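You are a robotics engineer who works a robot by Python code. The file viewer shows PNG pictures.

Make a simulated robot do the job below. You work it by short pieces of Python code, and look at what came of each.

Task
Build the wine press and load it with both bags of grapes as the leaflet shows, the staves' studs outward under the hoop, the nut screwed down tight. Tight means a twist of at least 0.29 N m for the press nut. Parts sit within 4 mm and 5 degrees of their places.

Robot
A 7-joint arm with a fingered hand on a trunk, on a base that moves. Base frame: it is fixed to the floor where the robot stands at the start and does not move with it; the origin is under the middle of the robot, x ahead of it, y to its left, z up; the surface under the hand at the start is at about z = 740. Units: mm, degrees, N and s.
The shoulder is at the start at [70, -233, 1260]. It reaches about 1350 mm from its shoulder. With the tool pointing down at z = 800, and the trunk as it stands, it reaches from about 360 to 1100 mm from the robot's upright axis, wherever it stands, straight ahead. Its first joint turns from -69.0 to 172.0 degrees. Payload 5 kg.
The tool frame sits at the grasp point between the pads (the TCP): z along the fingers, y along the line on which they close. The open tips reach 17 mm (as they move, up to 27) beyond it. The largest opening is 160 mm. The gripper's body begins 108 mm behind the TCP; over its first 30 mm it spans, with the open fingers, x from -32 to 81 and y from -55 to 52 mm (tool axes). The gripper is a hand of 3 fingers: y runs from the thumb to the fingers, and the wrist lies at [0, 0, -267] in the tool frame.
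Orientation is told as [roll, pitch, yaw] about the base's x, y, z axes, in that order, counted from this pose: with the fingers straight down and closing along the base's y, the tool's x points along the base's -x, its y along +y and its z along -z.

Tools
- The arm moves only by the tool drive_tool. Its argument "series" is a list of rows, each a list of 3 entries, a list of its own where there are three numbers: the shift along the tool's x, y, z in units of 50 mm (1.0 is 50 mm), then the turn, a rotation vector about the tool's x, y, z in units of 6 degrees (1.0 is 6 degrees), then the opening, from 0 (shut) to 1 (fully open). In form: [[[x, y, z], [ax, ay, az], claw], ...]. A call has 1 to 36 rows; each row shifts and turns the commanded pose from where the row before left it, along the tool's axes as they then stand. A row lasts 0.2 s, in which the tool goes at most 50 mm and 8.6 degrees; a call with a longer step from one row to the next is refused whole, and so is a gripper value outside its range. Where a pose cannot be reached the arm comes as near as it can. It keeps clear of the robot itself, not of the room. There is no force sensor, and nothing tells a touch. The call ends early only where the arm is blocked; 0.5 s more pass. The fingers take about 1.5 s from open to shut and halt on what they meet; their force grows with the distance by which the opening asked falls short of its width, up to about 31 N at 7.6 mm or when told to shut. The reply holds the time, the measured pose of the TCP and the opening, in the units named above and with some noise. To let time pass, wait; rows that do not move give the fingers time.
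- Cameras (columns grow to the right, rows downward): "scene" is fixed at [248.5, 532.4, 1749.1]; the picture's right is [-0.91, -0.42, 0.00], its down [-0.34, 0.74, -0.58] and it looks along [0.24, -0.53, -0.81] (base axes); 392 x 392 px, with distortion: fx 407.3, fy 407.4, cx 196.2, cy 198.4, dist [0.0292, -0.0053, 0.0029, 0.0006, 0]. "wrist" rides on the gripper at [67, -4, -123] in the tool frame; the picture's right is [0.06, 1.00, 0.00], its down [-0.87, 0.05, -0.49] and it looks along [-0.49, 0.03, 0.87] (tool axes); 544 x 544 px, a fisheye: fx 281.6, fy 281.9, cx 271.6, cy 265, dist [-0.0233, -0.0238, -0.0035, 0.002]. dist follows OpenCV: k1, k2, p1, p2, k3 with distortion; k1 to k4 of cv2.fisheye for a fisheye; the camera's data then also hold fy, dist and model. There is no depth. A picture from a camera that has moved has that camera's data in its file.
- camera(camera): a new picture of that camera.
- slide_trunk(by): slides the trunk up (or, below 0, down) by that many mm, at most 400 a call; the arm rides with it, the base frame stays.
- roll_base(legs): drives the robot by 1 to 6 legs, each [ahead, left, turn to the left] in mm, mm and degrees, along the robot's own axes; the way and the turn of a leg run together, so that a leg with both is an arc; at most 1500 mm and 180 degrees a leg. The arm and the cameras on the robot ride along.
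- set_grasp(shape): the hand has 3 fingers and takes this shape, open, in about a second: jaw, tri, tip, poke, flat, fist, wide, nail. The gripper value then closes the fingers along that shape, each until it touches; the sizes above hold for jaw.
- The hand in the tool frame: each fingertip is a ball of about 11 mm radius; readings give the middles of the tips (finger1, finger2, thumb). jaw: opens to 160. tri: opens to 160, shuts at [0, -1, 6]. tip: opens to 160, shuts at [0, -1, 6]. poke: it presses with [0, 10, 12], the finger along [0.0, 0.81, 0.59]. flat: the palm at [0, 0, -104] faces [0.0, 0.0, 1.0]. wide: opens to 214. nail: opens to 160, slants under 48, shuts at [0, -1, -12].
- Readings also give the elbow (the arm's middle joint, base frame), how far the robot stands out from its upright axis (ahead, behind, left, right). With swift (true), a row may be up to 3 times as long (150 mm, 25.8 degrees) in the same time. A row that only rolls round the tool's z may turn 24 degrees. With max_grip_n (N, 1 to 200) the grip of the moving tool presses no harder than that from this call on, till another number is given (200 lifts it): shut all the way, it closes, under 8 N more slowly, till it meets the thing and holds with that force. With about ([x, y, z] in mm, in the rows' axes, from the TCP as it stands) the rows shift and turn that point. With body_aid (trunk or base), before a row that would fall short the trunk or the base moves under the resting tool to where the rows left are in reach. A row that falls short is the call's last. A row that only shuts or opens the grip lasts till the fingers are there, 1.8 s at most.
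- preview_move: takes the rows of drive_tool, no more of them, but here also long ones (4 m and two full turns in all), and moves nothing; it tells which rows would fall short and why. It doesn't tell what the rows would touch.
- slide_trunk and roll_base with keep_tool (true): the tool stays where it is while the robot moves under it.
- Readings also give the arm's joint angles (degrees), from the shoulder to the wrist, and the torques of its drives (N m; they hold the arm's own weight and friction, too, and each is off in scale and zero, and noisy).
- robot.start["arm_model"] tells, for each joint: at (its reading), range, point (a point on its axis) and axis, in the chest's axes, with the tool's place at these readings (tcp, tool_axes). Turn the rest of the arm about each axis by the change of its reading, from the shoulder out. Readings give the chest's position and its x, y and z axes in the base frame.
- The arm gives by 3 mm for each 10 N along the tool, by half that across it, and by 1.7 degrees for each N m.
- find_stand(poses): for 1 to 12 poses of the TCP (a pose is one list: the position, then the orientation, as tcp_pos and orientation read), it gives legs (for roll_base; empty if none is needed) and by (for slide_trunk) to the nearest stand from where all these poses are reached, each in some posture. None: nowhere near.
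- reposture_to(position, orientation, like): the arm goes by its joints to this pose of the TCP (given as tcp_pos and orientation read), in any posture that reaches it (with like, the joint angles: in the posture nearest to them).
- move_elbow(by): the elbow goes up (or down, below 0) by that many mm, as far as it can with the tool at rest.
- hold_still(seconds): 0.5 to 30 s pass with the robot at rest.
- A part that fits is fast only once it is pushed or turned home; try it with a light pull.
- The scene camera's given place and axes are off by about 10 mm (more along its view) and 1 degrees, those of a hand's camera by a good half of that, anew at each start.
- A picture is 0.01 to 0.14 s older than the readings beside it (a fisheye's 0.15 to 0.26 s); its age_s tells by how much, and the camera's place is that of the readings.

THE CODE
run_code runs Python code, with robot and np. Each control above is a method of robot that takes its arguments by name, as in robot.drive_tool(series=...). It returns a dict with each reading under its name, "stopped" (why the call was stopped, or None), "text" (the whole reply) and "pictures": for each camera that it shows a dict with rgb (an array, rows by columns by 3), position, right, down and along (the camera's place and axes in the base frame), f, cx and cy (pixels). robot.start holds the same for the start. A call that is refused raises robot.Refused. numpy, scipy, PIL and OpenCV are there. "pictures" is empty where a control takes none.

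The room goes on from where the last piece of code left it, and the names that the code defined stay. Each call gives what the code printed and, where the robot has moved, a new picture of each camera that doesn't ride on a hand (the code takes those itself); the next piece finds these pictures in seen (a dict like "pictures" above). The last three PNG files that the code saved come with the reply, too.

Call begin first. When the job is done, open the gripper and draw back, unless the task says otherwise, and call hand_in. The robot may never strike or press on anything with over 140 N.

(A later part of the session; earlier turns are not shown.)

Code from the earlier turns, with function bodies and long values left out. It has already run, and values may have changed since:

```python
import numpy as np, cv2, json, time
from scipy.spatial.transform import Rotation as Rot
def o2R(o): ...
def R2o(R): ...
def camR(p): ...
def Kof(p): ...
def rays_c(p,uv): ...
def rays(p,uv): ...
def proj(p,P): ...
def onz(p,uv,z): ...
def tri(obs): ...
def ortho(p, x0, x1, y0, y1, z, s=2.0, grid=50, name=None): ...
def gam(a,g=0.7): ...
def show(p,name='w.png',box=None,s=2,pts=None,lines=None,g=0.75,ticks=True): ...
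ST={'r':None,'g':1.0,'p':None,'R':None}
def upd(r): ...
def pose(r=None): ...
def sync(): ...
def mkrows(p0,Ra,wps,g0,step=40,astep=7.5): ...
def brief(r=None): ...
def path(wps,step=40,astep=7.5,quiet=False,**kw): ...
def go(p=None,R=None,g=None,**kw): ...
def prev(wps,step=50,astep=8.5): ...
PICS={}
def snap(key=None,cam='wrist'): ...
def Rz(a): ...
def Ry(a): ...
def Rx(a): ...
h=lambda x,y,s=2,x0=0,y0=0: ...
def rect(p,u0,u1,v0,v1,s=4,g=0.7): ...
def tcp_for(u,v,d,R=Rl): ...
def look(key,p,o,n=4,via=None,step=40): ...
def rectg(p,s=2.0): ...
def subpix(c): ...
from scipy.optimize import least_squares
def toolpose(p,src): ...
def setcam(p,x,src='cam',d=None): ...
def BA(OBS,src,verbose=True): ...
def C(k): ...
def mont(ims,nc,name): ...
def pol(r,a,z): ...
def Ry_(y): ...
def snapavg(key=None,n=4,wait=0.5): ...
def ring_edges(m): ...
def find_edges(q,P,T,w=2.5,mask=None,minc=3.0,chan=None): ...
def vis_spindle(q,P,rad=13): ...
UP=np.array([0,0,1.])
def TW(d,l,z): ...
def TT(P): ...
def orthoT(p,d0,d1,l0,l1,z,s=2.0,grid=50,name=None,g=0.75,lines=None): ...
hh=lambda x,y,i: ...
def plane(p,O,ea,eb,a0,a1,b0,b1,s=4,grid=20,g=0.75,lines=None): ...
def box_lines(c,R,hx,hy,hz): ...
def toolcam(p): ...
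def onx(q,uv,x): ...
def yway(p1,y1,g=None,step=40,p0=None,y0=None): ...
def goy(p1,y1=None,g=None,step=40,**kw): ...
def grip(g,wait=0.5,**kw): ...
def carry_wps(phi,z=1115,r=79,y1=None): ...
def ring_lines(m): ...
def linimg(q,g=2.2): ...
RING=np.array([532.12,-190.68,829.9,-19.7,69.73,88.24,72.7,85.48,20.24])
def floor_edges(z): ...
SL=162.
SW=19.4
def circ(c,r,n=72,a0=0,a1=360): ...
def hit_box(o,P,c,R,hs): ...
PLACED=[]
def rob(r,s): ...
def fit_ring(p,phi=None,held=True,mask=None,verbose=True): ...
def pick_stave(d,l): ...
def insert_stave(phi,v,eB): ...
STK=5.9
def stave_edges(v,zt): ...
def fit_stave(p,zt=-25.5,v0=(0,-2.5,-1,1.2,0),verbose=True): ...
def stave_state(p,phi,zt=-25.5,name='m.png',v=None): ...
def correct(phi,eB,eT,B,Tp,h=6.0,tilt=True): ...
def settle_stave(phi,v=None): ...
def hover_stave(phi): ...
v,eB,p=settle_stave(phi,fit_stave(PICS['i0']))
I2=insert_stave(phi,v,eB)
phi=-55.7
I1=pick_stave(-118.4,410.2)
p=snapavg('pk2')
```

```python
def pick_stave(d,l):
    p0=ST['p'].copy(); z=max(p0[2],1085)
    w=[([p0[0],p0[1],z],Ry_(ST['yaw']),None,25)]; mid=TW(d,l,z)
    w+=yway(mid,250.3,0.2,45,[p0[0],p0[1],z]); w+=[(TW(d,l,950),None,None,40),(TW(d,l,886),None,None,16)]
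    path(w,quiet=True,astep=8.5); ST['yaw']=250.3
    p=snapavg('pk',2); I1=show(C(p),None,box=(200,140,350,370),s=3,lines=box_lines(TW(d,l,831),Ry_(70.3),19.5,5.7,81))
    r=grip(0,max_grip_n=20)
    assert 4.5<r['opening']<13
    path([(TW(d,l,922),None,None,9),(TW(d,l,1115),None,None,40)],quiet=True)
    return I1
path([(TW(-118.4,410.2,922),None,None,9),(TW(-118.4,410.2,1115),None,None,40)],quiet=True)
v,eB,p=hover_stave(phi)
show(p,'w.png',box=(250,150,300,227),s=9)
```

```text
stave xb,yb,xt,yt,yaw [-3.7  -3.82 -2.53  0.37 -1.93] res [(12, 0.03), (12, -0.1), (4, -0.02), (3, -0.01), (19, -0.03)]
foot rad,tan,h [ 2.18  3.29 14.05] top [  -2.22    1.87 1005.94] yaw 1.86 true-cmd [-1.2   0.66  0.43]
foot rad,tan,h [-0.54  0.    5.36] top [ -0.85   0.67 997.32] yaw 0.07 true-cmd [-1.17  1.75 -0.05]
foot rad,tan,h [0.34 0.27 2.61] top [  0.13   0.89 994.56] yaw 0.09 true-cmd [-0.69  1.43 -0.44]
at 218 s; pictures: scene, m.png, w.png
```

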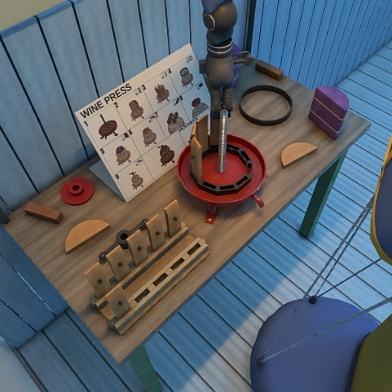

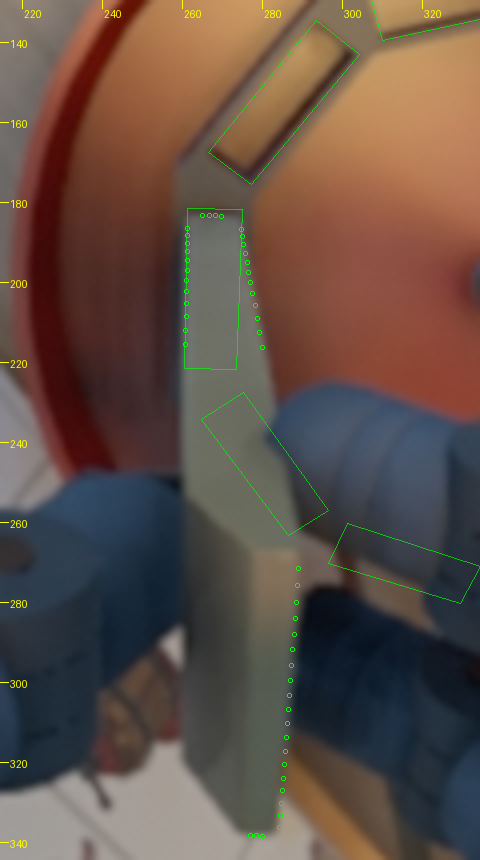

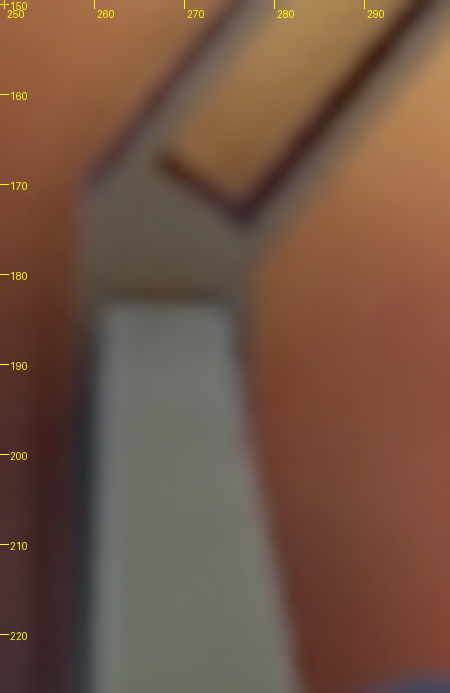

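```python
I2=insert_stave(phi,v,eB)
phi=-91.7
I1=pick_stave(-118.4,468.8)
v,eB,p=hover_stave(phi)
mont([I2,I1,show(p,None,box=(250,150,300,227),s=9)],3,'w.png')
```

```text
foot rad,tan,h [ 0.38 -0.3  -4.74] top [  0.13   0.26 987.22] yaw 0.04 true-cmd [-1.2   1.09 -0.18]
stave xb,yb,xt,yt,yaw [-4.7  -3.95 -2.5   0.32 -1.52] res [(12, 0.29), (12, -0.25), (4, -0.06), (3, -0.02), (19, 0.02)]
foot rad,tan,h [  0.58  -0.03 -13.65] top [  0.41   0.45 978.3 ] yaw 0.03 true-cmd [-0.91  0.64  0.16]
foot rad,tan,h [ -0.33   0.15 -23.19] top [ -0.53   0.78 968.77] yaw 0.07 true-cmd [-0.97  1.24 -0.42]
stave xb,yb,xt,yt,yaw [-3.45 -4.18 -3.02  0.3  -1.22] res [(11, -0.04), (11, 0.08), (4, 0.19), (3, -0.05), (19, -0.01)]
open 22.4 [[14.7, 22.8, 7.3], [-15.4, 22.8, 6.5], [0.0, -23.5, 5.5]] None
ring d [ 0.86  0.89 -2.32 -0.03 -0.05 -0.01] n 105 29 med 0.19
open 6.3 [[14.7, 12.9, 6.0], [-14.3, 14.3, 5.6], [-0.4, -15.5, 4.8]] None
stave xb,yb,xt,yt,yaw [-1.7  -5.49  1.62  0.5  -1.03] res [(12, 0.13), (12, -0.05), (4, -0.02), (3, -0.05), (19, 0.01)]
foot rad,tan,h [ 3.77  0.56 12.83] top [  -2.12   -2.43 1004.74] yaw 0.68 true-cmd [-0.83  1.06 -0.76]
foot rad,tan,h [-0.29  1.51  5.93] top [ -0.49   0.23 997.97] yaw 0.37 true-cmd [-0.35  1.48 -0.6 ]
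foot rad,tan,h [ 0.06 -0.09  3.4 ] top [ -0.2   -1.3  995.44] yaw 0.41 true-cmd [-0.68  1.42 -0.21]
at 253 s; pictures: scene, m.png, w.png
```

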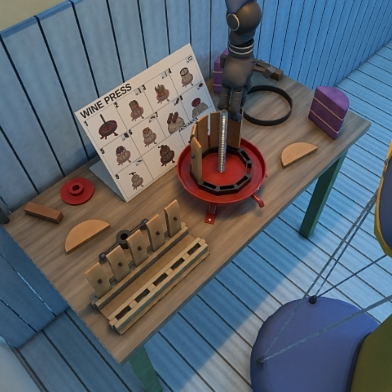

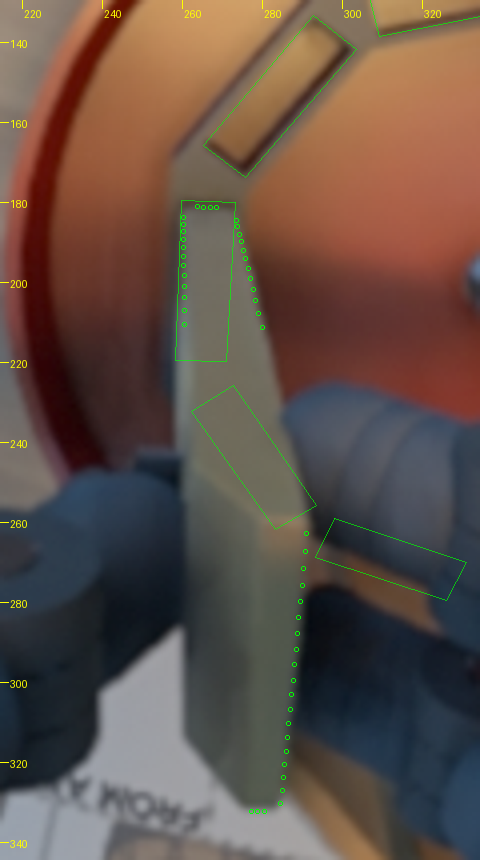

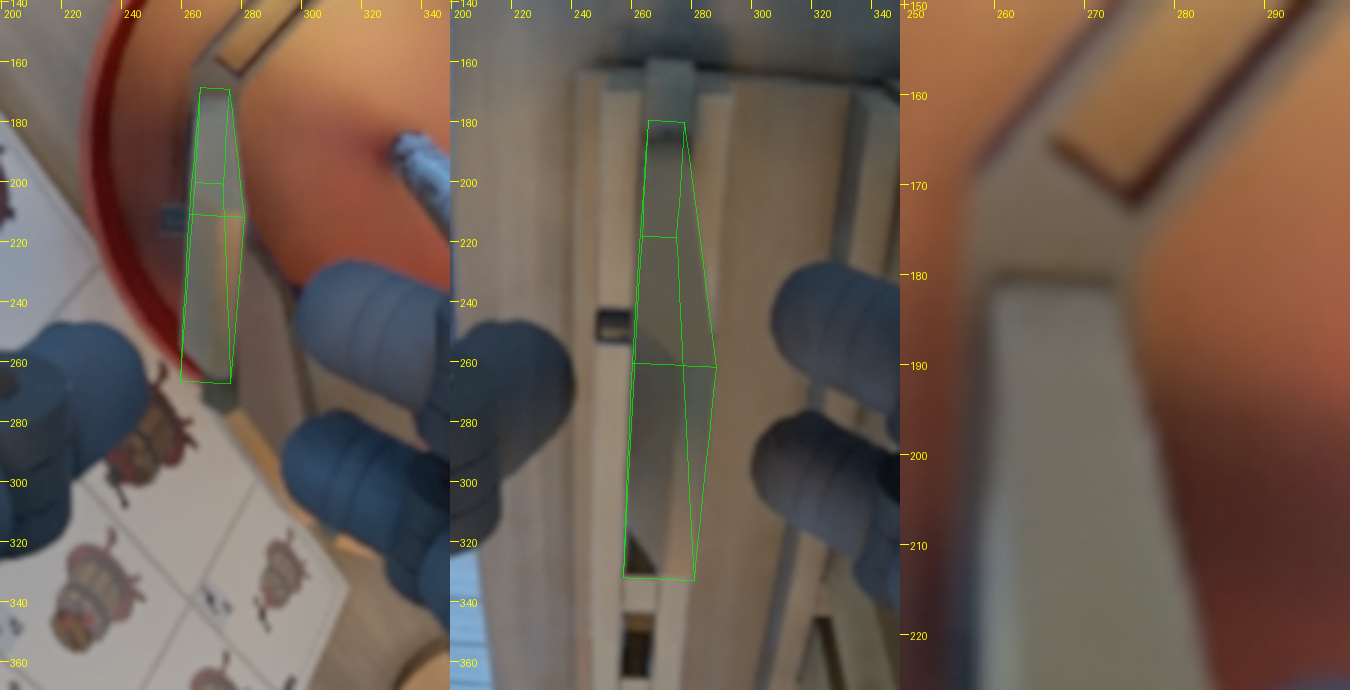

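```python
I2=insert_stave(phi,v,eB)
phi=232.3
I1=pick_stave(-43.7,230.0)
v,eB,p=hover_stave(phi)
mont([I2,I1,show(p,None,box=(250,150,300,227),s=9)],3,'w.png'); brief()
```

```text
foot rad,tan,h [-0.09  1.34 -3.93] top [ -0.47   0.23 988.11] yaw 0.41 true-cmd [0.84 1.63 0.86]
stave xb,yb,xt,yt,yaw [-0.2  -5.93  1.55  0.53 -0.66] res [(11, 0.08), (11, 0.02), (4, -0.29), (3, -0.0), (19, -0.04)]
foot rad,tan,h [ -0.45  -0.04 -13.52] top [ -0.91  -1.44 978.52] yaw 0.42 true-cmd [0.17 2.14 1.35]
foot rad,tan,h [ -0.24  -0.46 -23.51] top [ -0.66  -1.83 968.53] yaw 0.42 true-cmd [-0.25  2.22  0.44]
stave xb,yb,xt,yt,yaw [-1.88 -5.75  1.55  0.52 -0.57] res [(7, -0.22), (10, 0.12), (4, 0.03), (3, -0.0), (19, 0.0)]
open 22.3 [[15.2, 22.5, 6.6], [-15.5, 22.0, 7.1], [0.5, -24.4, 4.7]] None
ring d [ 2.11  0.94 -2.31 -0.06 -0.02 -0.09] n 96 34 med 0.23
open 6.7 [[14.6, 14.4, 6.8], [-15.1, 14.4, 6.9], [-0.5, -13.7, 5.4]] None
stave xb,yb,xt,yt,yaw [ 2.33 -3.81  0.91  1.08 -0.49] res [(12, 0.11), (12, -0.12), (4, -0.08), (3, -0.03), (17, -0.02)]
foot rad,tan,h [ 3.74 -3.51 14.15] top [  -1.31   -2.21 1006.04] yaw 0.22 true-cmd [-1.27  0.47  0.54]
foot rad,tan,h [-1.49 -0.18  6.01] top [ -1.73   0.61 997.99] yaw 0.22 true-cmd [0.14 1.49 0.68]
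foot rad,tan,h [-0.12  0.34  2.76] top [ -0.36   1.11 994.73] yaw 0.28 true-cmd [0.32 1.13 0.44]
t 287.0 pos [483.6, -253.9, 972.9] ori [1.7, -0.2, -37.9] open 6.6 q [90.4, 50.1, -123.4, 132.6, -62.8, -22.6, 114.8] stopped None
at 287 s; pictures: scene, m.png, w.png
```

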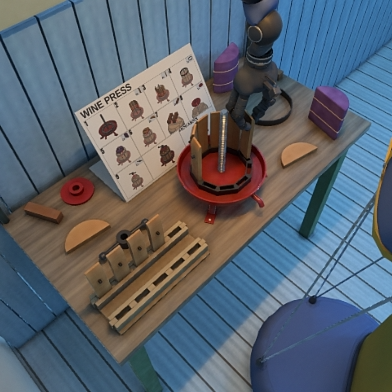

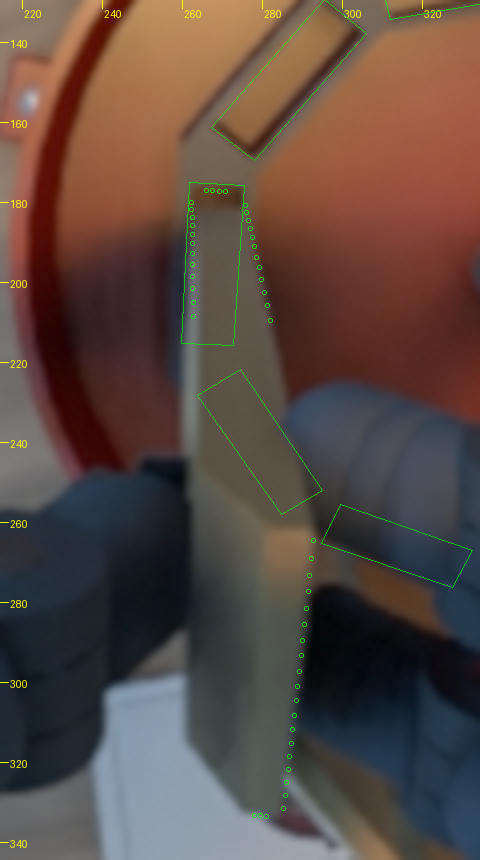

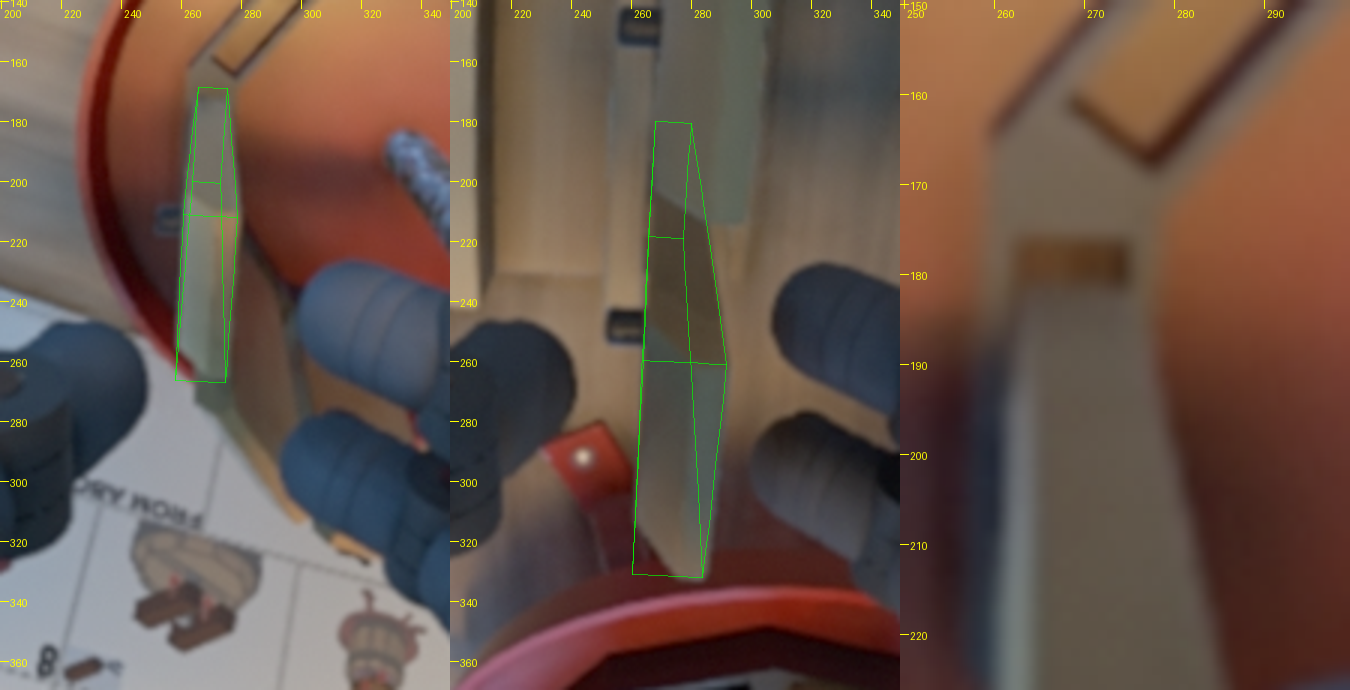

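```python
v=fit_stave(p,v0=(-2,-3.8,0.9,1.1,-0.5))
v,eB,p=settle_stave(phi,v)
mont([show(PICS['i0'],None,box=(250,150,300,227),s=9),show(p,None,box=(250,150,300,227),s=9)],2,'w.png')
```

```text
stave xb,yb,xt,yt,yaw [-1.72 -3.41  0.91  0.91 -0.3 ] res [(12, 1.22), (12, -0.2), (4, -0.05), (2, -0.03), (18, 0.01)]
foot rad,tan,h [-0.55  4.4   2.77] top [ -0.24   1.11 994.72] yaw 0.1 true-cmd [0.35 1.17 0.43]
foot rad,tan,h [1.17 1.91 3.61] top [  0.85   0.81 995.59] yaw 0.06 true-cmd [-0.17  0.29  1.06]
foot rad,tan,h [-0.09 -0.39  2.12] top [ -0.41  -1.41 994.09] yaw 0.08 true-cmd [-0.52  0.98  0.17]
at 290 s; pictures: scene, m.png, w.png
```

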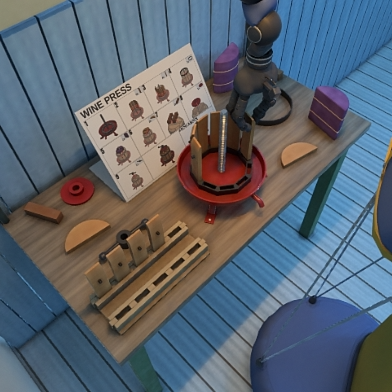

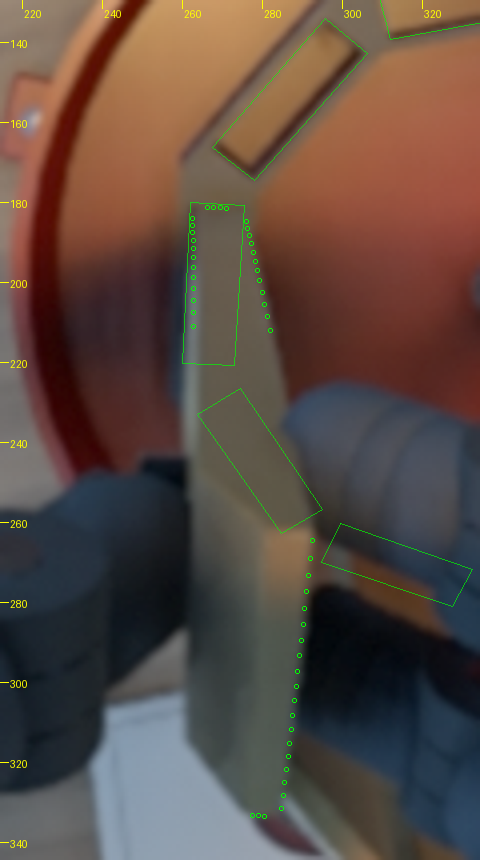

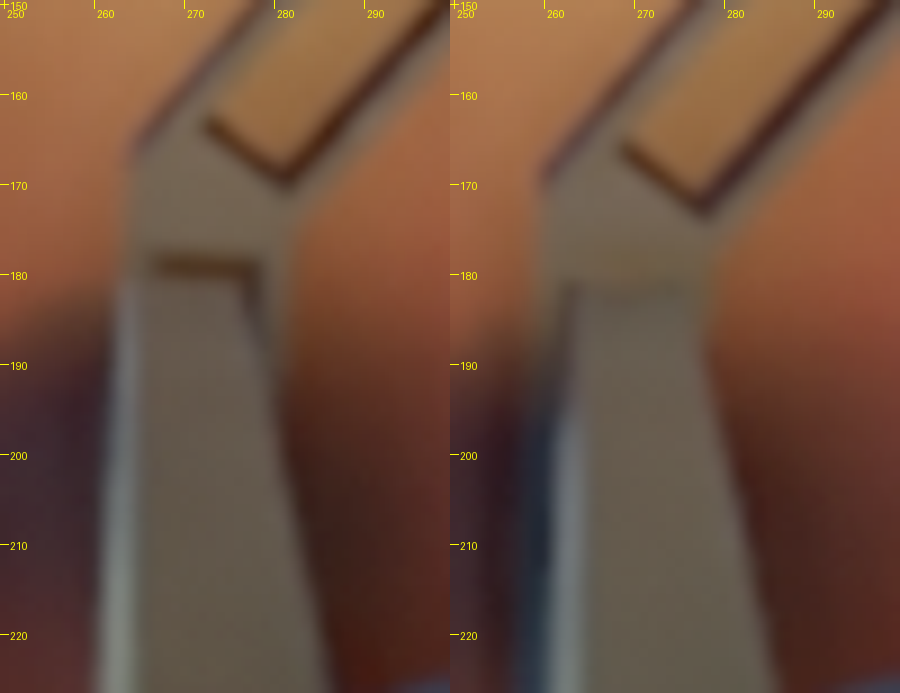

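```python
def hover_stave(phi):
    y1=phi+90
    if y1>255: y1-=360
    w,y1=carry_wps(phi,y1=y1); w+=[(pol(76.5,phi,1015),None,None,35)]; path(w,quiet=True,astep=8.5); ST['yaw']=y1
    p=snapavg('h0'); va=fit_stave(p,v0=(-1,-3.5,0,1,0))
    go(pol(76.5,phi,984),step=15,quiet=True)
    p=snapavg('i0'); vb=fit_stave(p,v0=va); v=(va+vb)/2
    if abs(va[0]-vb[0])>0.8: v[0]=va[0]
    v,eB,eT,B,Tp=stave_state(p,phi,v=v)
    assert abs(eB[0])<8 and abs(eB[1])<8 and 6<eB[2]<24 and abs(v[0])<5 and abs(v[1])<8
    correct(phi,eB,eT,B,Tp,6)
    return settle_stave(phi,v)
I2=insert_stave(phi,v,eB)
phi=196.3
I1=pick_stave(-43.7,290.0)
v,eB,p=hover_stave(phi)
mont([I2,show(PICS['h0'],None,box=(250,150,300,227),s=9),show(p,None,box=(250,150,300,227),s=9)],3,'w.png'); brief()
```

```text
foot rad,tan,h [-1.07 -0.56 -4.75] top [ -1.46  -1.58 987.23] yaw 0.08 true-cmd [-0.03  1.91  0.43]
stave xb,yb,xt,yt,yaw [-2.58 -4.04  0.11  1.09 -0.35] res [(7, 0.78), (10, -0.01), (4, -0.06), (2, -0.26), (19, 0.0)]
Traceback (most recent call last):
  File "code46", line 14, in <module>
    I2=insert_stave(phi,v,eB)
  File "code37", line 28, in insert_stave
    assert eB[2]<-3.2 and abs(eB[0])<1.8 and abs(eB[1])<2 and np.abs(v2-v)[2:].max()<0.7, 'not in'
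           ^^^^^^^^^^^^^^^^^^^^^^^^^^^^^^^^^^^^^^^^^^^^^^^^^^^^^^^^^^^^^^^^^^^^^^^^^^^^^
AssertionError: not in
at 291 s; pictures: scene, m.png
```

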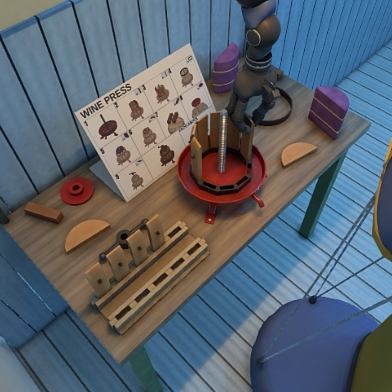

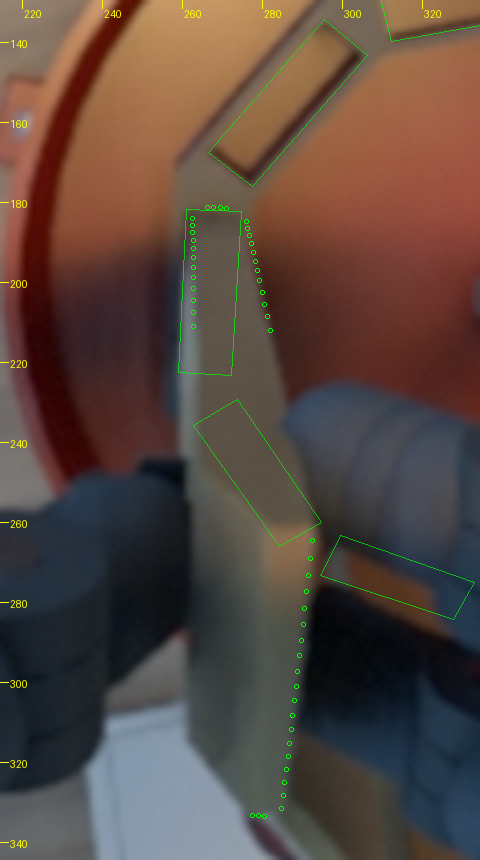

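```python
mont([show(PICS[k],None,box=(250,240,305,345),s=8) for k in ('i1','i4')],2,'w.png')
def slip(pa,pb):
    g=lambda p:cv2.cvtColor(p['rgb'],cv2.COLOR_RGB2GRAY).astype(np.float32)
    T=g(pa)[252:276,267:289]; c=cv2.matchTemplate(g(pb)[240:288,261:295],T,cv2.TM_CCOEFF_NORMED); q=subpix(c)
    return None if q is None else np.array([q[0]-6,q[1]-12,q[2]])
print(slip(PICS['i1'],PICS['i4']))
```

```text
[ 0.   -0.27  0.99]
at 291 s; pictures: w.png
```

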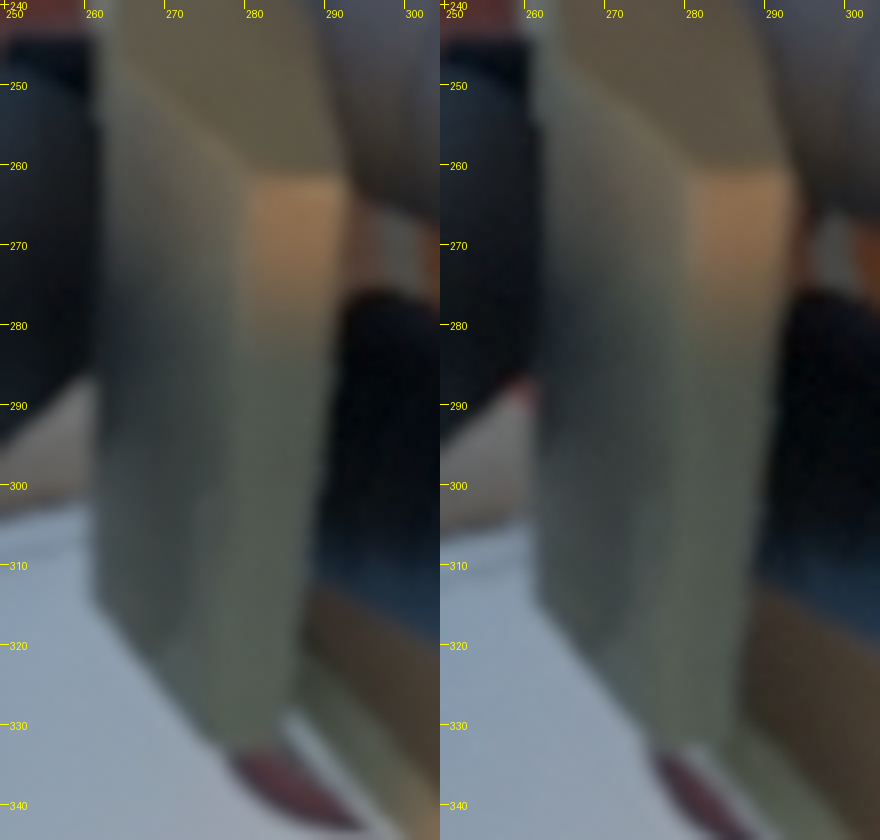

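```python
def insert_stave(phi,v,eB,skip=False):
    ref=PICS['i1']
    if not skip: go(ST['p']-UP*(eB[2]+5),step=3,quiet=True)
    p=snapavg('i4',2); v1,eB,eT,B,Tp=stave_state(p,phi,v=v); s=slip(ref,p); print('slip',s)
    assert eB[2]<-3.2 and abs(eB[0])<1.8 and abs(eB[1])<2.2 and np.abs(s[:2]).max()<1.3, 'not in'
    correct(phi,eB*[.7,.7,1],eT,B,Tp,-14,False)
    p=snapavg('i5',2); v1,eB,eT,B,Tp=stave_state(p,phi,v=v); s=slip(ref,p); print('slip',s)
    assert eB[2]<-12 and np.abs(s[:2]).max()<1.5
    correct(phi,eB*[.7,.7,1],eT,B,Tp,-22.6,False)
    p=snapavg('i5',2); v1,eB,eT,B,Tp=stave_state(p,phi,v=v); s=slip(ref,p); print('slip',s)
    assert eB[2]<-20.5 and np.abs(s[:2]).max()<2.5
    grip(0.15); goy(pol(79,phi,1010),step=15,quiet=True); PLACED.append(phi)
    p=snapavg('i7',2); t,R,q=fit_ring(p,held=False)
    return show(q,None,box=(200,140,350,370),s=3,lines=box_lines(pol(79.1,phi,888.7),Rz(phi),5.6,19.4,81))
I2=insert_stave(phi,v,eB,True)
phi=196.3
I1=pick_stave(-43.7,290.0)
v,eB,p=hover_stave(phi)
mont([I2,show(PICS['h0'],None,box=(250,150,300,227),s=9),show(p,None,box=(250,150,300,227),s=9)],3,'w.png'); brief()
```

```text
foot rad,tan,h [-1.16 -0.41 -4.71] top [ -1.56  -1.43 987.26] yaw 0.11 true-cmd [0.15 1.89 0.46]
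slip [-0.   -0.27  0.99]
foot rad,tan,h [ -0.49  -0.16 -14.1 ] top [ -1.01  -1.31 977.88] yaw 0.06 true-cmd [0.18 2.17 0.36]
slip [-0.24  0.03  0.99]
foot rad,tan,h [ -0.37   0.13 -22.89] top [ -0.74  -0.86 969.08] yaw 0.04 true-cmd [0.49 2.06 0.07]
slip [-0.07 -0.09  1.  ]
open 22.8 [[14.8, 21.8, 6.9], [-14.7, 22.4, 5.9], [0.1, -24.6, 5.3]] None
ring d [ 1.87 -0.04 -2.54 -0.04  0.01 -0.01] n 73 28 med 0.25
open 6.7 [[15.9, 14.3, 6.3], [-15.0, 15.3, 6.0], [0.2, -14.1, 5.2]] None
stave xb,yb,xt,yt,yaw [-0.82 -1.93  0.21  1.21 -2.47] res [(12, -1.3), (12, 0.06), (4, 0.01), (3, -0.0), (19, 0.03)]
stave xb,yb,xt,yt,yaw [-0.77 -2.65  0.17  1.24 -2.6 ] res [(10, 0.19), (11, -0.36), (4, -0.06), (3, -0.01), (19, 0.05)]
foot rad,tan,h [-0.4   0.72 18.81] top [  -4.03   -0.29 1010.71] yaw 2.65 true-cmd [0.15 0.15 1.21]
foot rad,tan,h [ 0.13 -0.21  7.84] top [  0.7   -0.11 999.78] yaw 0.8 true-cmd [-0.46  0.07  3.1 ]
foot rad,tan,h [ 0.62 -0.25  0.76] top [ -0.16  -0.04 992.69] yaw 0.26 true-cmd [-0.39  0.1   0.85]
foot rad,tan,h [-0.29  0.43  2.44] top [ -1.3    0.73 994.38] yaw 0.27 true-cmd [ 0.34 -0.27  0.29]
t 329.0 pos [455.4, -212.8, 969.8] ori [0.9, 0.4, -76.0] open 6.7 q [87.2, 44.4, -121.7, 134.7, -65.5, -25.4, 161.3] stopped None
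at 329 s; pictures: scene, m.png, w.png
```

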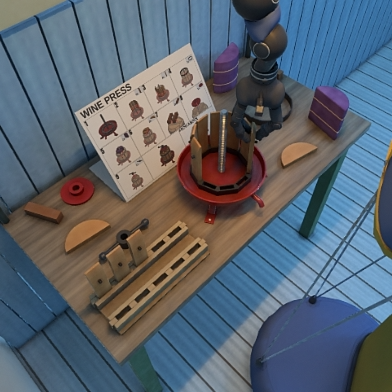

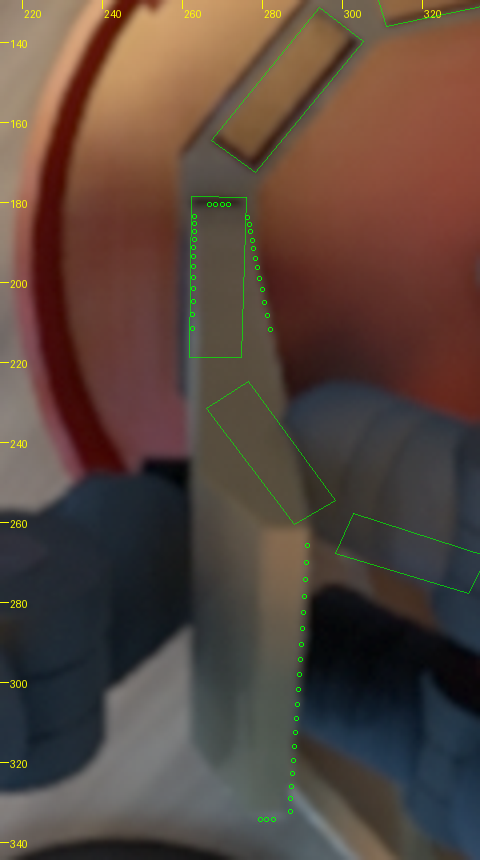

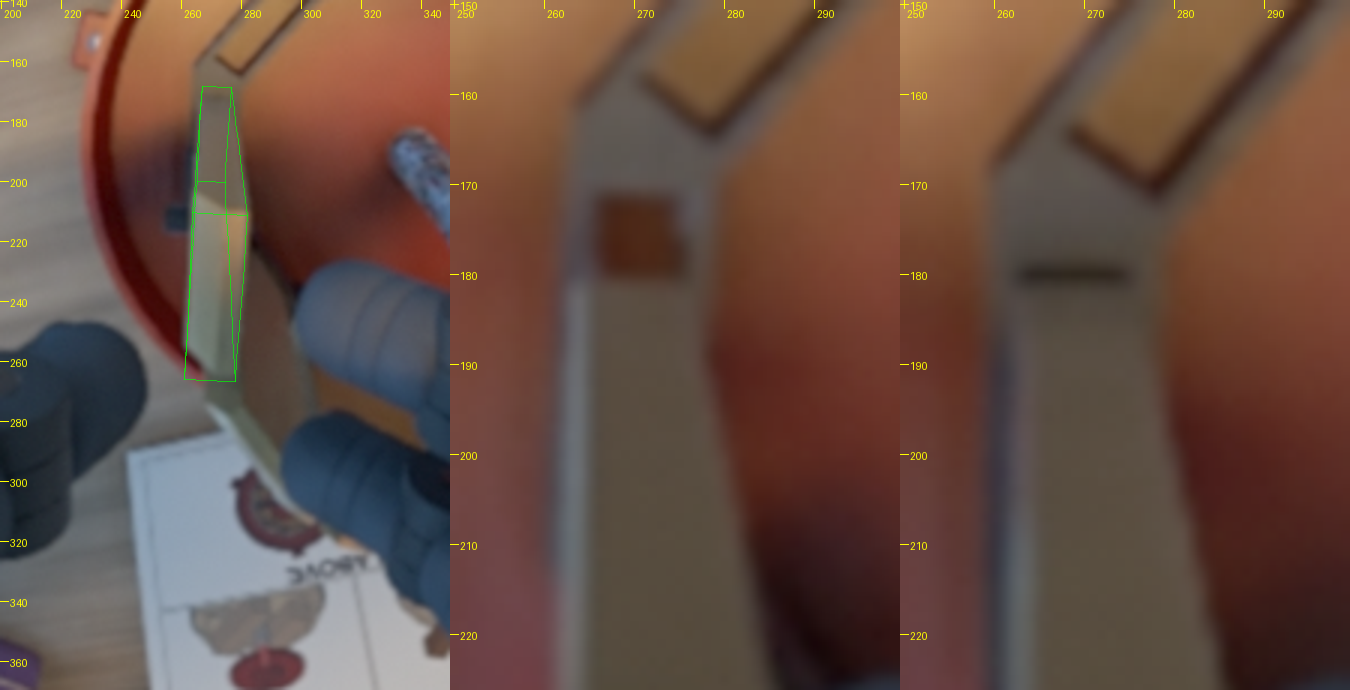

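```python
go(ST['p']+0.6*(pol(1,phi,0)-pol(0,phi,0)),quiet=True)
I2=insert_stave(phi,v,eB)
phi=160.3
I1=pick_stave(-43.7,350.0)
v,eB,p=hover_stave(phi)
mont([I2,show(PICS['h0'],None,box=(250,150,300,227),s=9),show(p,None,box=(250,150,300,227),s=9)],3,'w.png'); brief()
```

```text
foot rad,tan,h [-0.04  0.48 -2.13] top [ -1.12   0.56 989.81] yaw 0.27 true-cmd [ 0.7  -0.02  3.16]
slip [ 0.01 -0.05  1.  ]
Traceback (most recent call last):
  File "code49", line 3, in <module>
    I2=insert_stave(phi,v,eB)
  File "code48", line 6, in insert_stave
    assert eB[2]<-3.2 and abs(eB[0])<1.8 and abs(eB[1])<2.2 and np.abs(s[:2]).max()<1.3, 'not in'
           ^^^^^^^^^^^^^^^^^^^^^^^^^^^^^^^^^^^^^^^^^^^^^^^^^^^^^^^^^^^^^^^^^^^^^^^^^^^^
AssertionError: not in
at 331 s; pictures: scene, m.png
```

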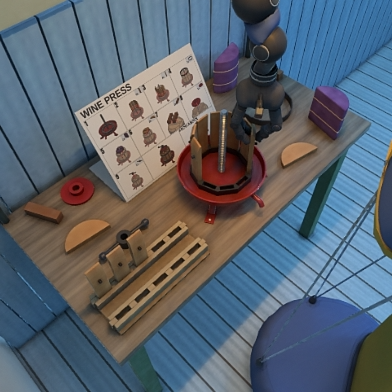

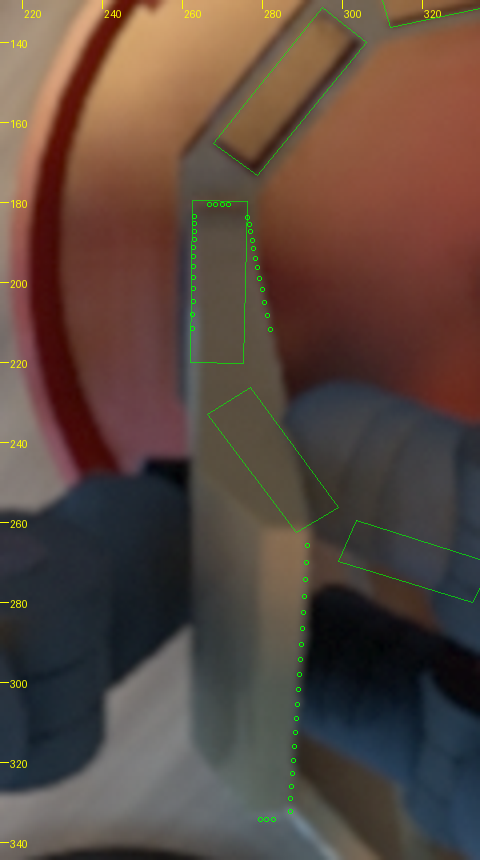

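```python
for k in ('h0','i0','i1','i4'):
    rd=PICS[k]['rd']; print(k,rd['joint torques'],rd['tcp_pos'],PICS[k]['cp'],rd['chest position'],rd['joint angles'])
go(ST['p']-UP*2,quiet=True)
p=snapavg('i4',2); stave_state(p,phi,v=v); print(slip(PICS['i1'],p),ST['r']['joint torques'])
```

```text
h0 [26.89, -2.35, 15.67, 6.59, -0.12, 0.4, -0.44] [457.0, -209.9, 1019.4] [ 458.69 -212.15 1015.  ] [6.3, -5.7, 1536.5] [99.5, 40.3, -130.0, 138.0, -61.0, -19.3, 163.8]
i0 [25.55, 0.01, 15.29, 6.99, -0.33, 0.48, -0.5] [457.4, -211.5, 988.6] [ 458.69 -212.15  984.  ] [6.7, -5.3, 1540.7] [91.7, 42.5, -124.9, 135.3, -64.2, -22.6, 160.9]
i1 [25.97, -0.02, 16.19, 7.4, -0.11, 0.47, -0.48] [455.4, -212.8, 969.8] [ 456.5  -213.15  968.57] [5.2, -5.9, 1539.3] [87.2, 44.4, -121.7, 134.7, -65.5, -25.4, 161.3]
i4 [25.46, 0.77, 16.1, 7.42, -0.01, 0.48, -0.49] [454.1, -212.6, 966.4] [ 455.92 -213.31  961.13] [5.2, -5.9, 1539.3] [86.6, 44.4, -121.7, 134.2, -65.2, -25.9, 160.8]
foot rad,tan,h [ 0.76  0.9  -3.96] top [ -0.16   1.03 987.98] yaw 0.3 true-cmd [-0.06 -0.73  3.33]
[-0.3   0.24  1.  ] [25.86, 0.32, 15.88, 7.72, -0.17, 0.48, -0.46]
at 332 s; pictures: scene, m.png
```

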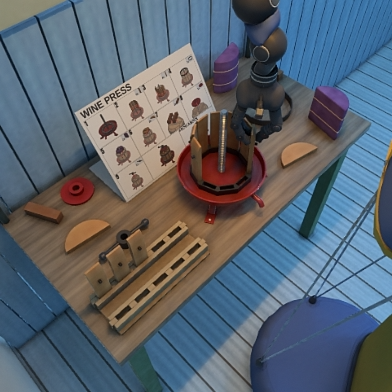

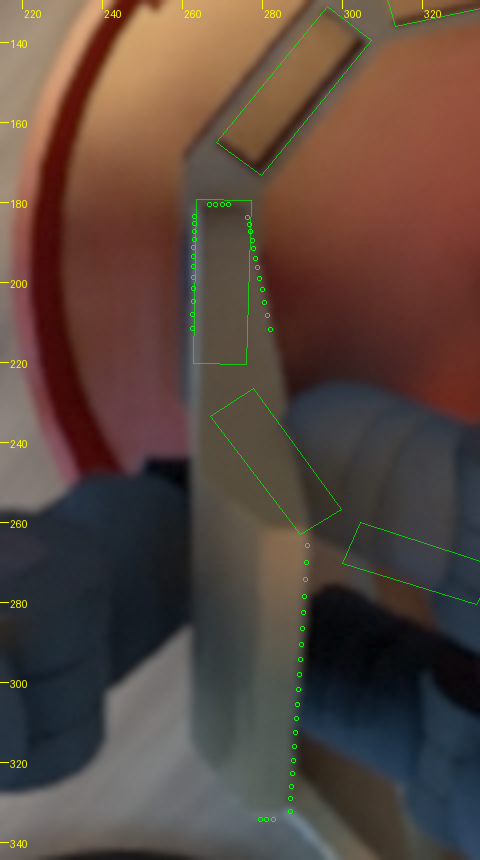

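```python
def insert_stave(phi,v,eB,skip=False):
    ref=PICS['i1']; t0=np.array(ref['rd']['joint torques'])
    def st():
        p=snapavg('i5',2); v1,eB,eT,B,Tp=stave_state(p,phi,v=v); s=slip(ref,p); dt=np.array(p['rd']['joint torques'])-t0; print('   slip',s,'dtq',dt[:4])
        return eB,eT,B,Tp,s,dt
    if not skip: go(ST['p']-UP*(eB[2]+5),step=3,quiet=True)
    eB,eT,B,Tp,s,dt=st()
    if eB[2]>-3.2 and abs(dt[0])<1.5 and np.abs(s[:2]).max()<1.0:
        go(ST['p']-UP*2.5,quiet=True); eB,eT,B,Tp,s,dt=st()
    assert eB[2]<-3.2 and abs(eB[0])<1.8 and abs(eB[1])<2.2 and np.abs(s[:2]).max()<1.3, 'not in'
    correct(phi,eB*[.7,.7,1],eT,B,Tp,-14,False); eB,eT,B,Tp,s,dt=st()
    assert eB[2]<-10 and np.abs(s[:2]).max()<1.5
    correct(phi,eB*[.7,.7,1],eT,B,Tp,-22.4,False); eB,eT,B,Tp,s,dt=st()
    if eB[2]>-21: correct(phi,eB*[.5,.5,1],eT,B,Tp,-22.2,False); eB,eT,B,Tp,s,dt=st()
    assert eB[2]<-20.5 and np.abs(s[:2]).max()<3
    grip(0.15); goy(pol(79,phi,1010),step=15,quiet=True); PLACED.append(phi)
    p=snapavg('i7',2); t,R,q=fit_ring(p,held=False)
    return show(q,None,box=(200,140,350,370),s=3,lines=box_lines(pol(79.1,phi,888.7),Rz(phi),5.6,19.4,81))
I2=insert_stave(phi,v,eB,True)
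phi=160.3
I1=pick_stave(-43.7,350.0)
v,eB,p=hover_stave(phi)
mont([I2,show(PICS['h0'],None,box=(250,150,300,227),s=9),show(p,None,box=(250,150,300,227),s=9)],3,'w.png'); brief()
```

```text
foot rad,tan,h [ 0.65  0.85 -4.02] top [ -0.27   0.98 987.92] yaw 0.31 true-cmd [ 0.02 -0.65  3.27]
   slip [-0.32  0.25  1.  ] dtq [-0.33  0.57 -0.04  0.27]
foot rad,tan,h [  0.57  -0.29 -13.53] top [ -0.28  -0.11 978.41] yaw 0.28 true-cmd [-0.53 -0.29  3.74]
   slip [-0.7  -0.01  0.99] dtq [-0.15  1.21  0.04  0.25]
foot rad,tan,h [ -1.07  -0.36 -24.58] top [ -2.02  -0.2  967.36] yaw 0.27 true-cmd [0.66 0.36 1.57]
   slip [-0.06  0.13  0.99] dtq [-0.43  1.65 -0.79  0.17]
open 23.1 [[15.0, 22.5, 7.0], [-15.7, 22.1, 5.8], [0.7, -24.2, 5.1]] None
ring d [ 1.67 -0.97 -1.67 -0.03  0.01 -0.02] n 51 23 med 0.23
open 7.5 [[15.0, 12.9, 6.2], [-15.4, 14.6, 6.0], [-0.5, -14.8, 3.4]] None
stave xb,yb,xt,yt,yaw [-3.68 -2.06 -0.02 -0.06 -3.77] res [(11, -0.09), (8, 0.75), (4, 0.03), (3, 0.03), (5, -0.09)]
stave xb,yb,xt,yt,yaw [-2.59 -4.62  1.23 -1.51 -1.74] res [(12, -0.08), (9, 0.18), (2, 0.28), (3, 0.11), (10, -0.01)]
foot rad,tan,h [ 1.23  2.39 19.95] top [  -1.33   -1.74 1011.86] yaw 2.66 true-cmd [-0.06  1.25  2.36]
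foot rad,tan,h [-0.63  1.28  5.89] top [ -0.93   1.8  997.87] yaw 1.35 true-cmd [ 0.2  -0.75  2.39]
foot rad,tan,h [-0.78 -0.03  1.87] top [ -0.15  -0.43 993.84] yaw 0.4 true-cmd [ 0.57 -0.28  1.26]
foot rad,tan,h [ 0.13 -0.3   4.44] top [  0.78  -0.69 996.41] yaw 0.3 true-cmd [0.38 0.08 2.7 ]
t 368.6 pos [455.6, -161.5, 972.2] ori [1.2, 1.4, -112.1] open 0.0 q [93.4, 35.3, -126.2, 136.1, -62.3, -23.6, -153.4] stopped None
at 369 s; pictures: scene, m.png, w.png
```

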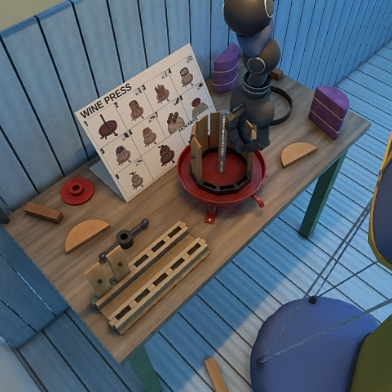

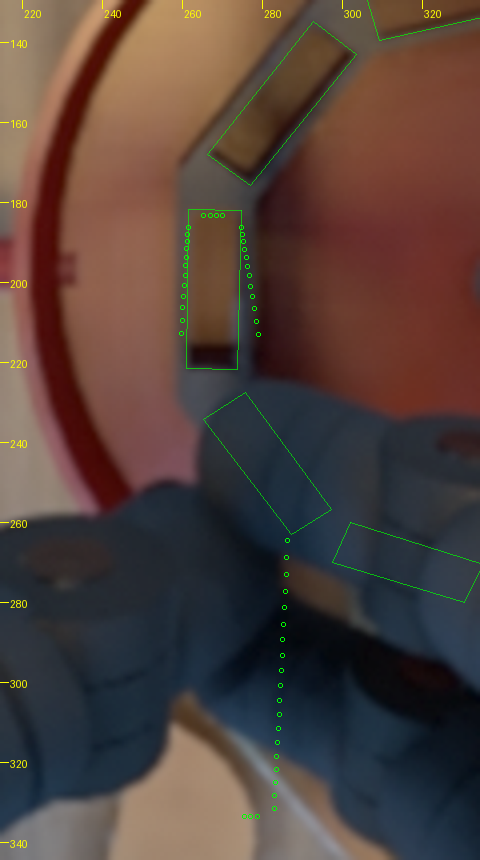

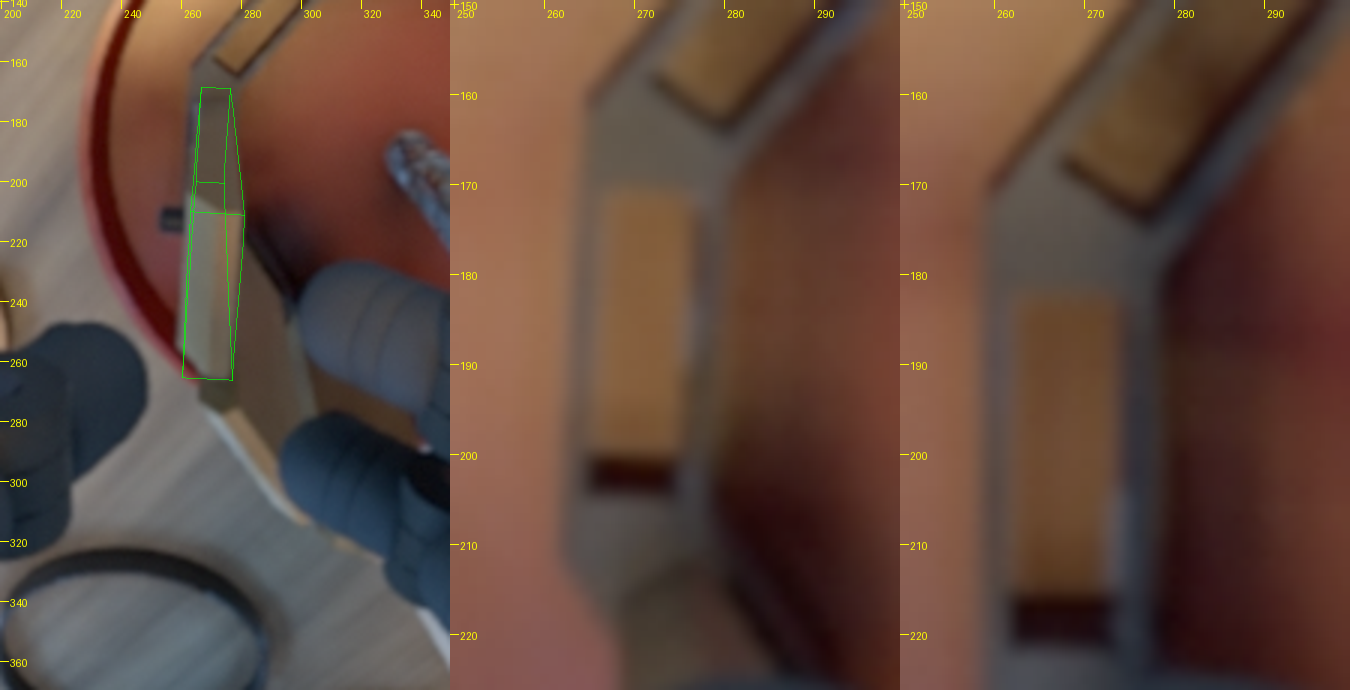

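```python
print(PICS['h0']['rd']['opening'],PICS['pk']['rd']['fingertips'])
goy(pol(79,phi,1090),250.3,g=1.0,step=25) if False else None
path([(pol(79,phi,1085),Ry_(250.3),0.1,25)])
goy(TW(-120,250,1085),70.3,g=1.0)
goy(TW(-200,300,1050),-19.7)
p=snapavg('f0'); show(C(p),'w.png')
S=snap(cam='scene'); show(S,'s.png',s=3)
show(C('pk'),'m.png',box=(150,140,400,370),s=4,lines=box_lines(TW(-43.7,350,831),Ry_(70.3),19.5,5.7,81))
```

```text
0.0 [[15.4, 26.6, 7.3], [-15.3, 26.4, 5.5], [0.3, -28.2, 4.9]]
at [ 456.6 -161.5 1087.6] err [-1.14  2.55  2.6 ] aerr [ 0.09 -0.03 -0.1 ] open 16.3 q [103.6, 36.2, -121.4, 141.9, -66.8, -11.0, -149.8]
at [ 502.    86.3 1089.5] err [-1.42  1.16  4.5 ] aerr [-0.12  0.26 -0.1 ] open 159.5 q [99.4, 8.9, -111.0, 123.7, -68.8, -2.8, 42.3]
at [ 443.3  161.1 1055.2] err [-1.65  1.92  5.2 ] aerr [ 0.1   0.28 -0.3 ] open 159.5 q [93.1, -0.7, -109.6, 120.8, -71.4, -7.3, 139.7]
at 381 s; pictures: scene, w.png, s.png, m.png
```

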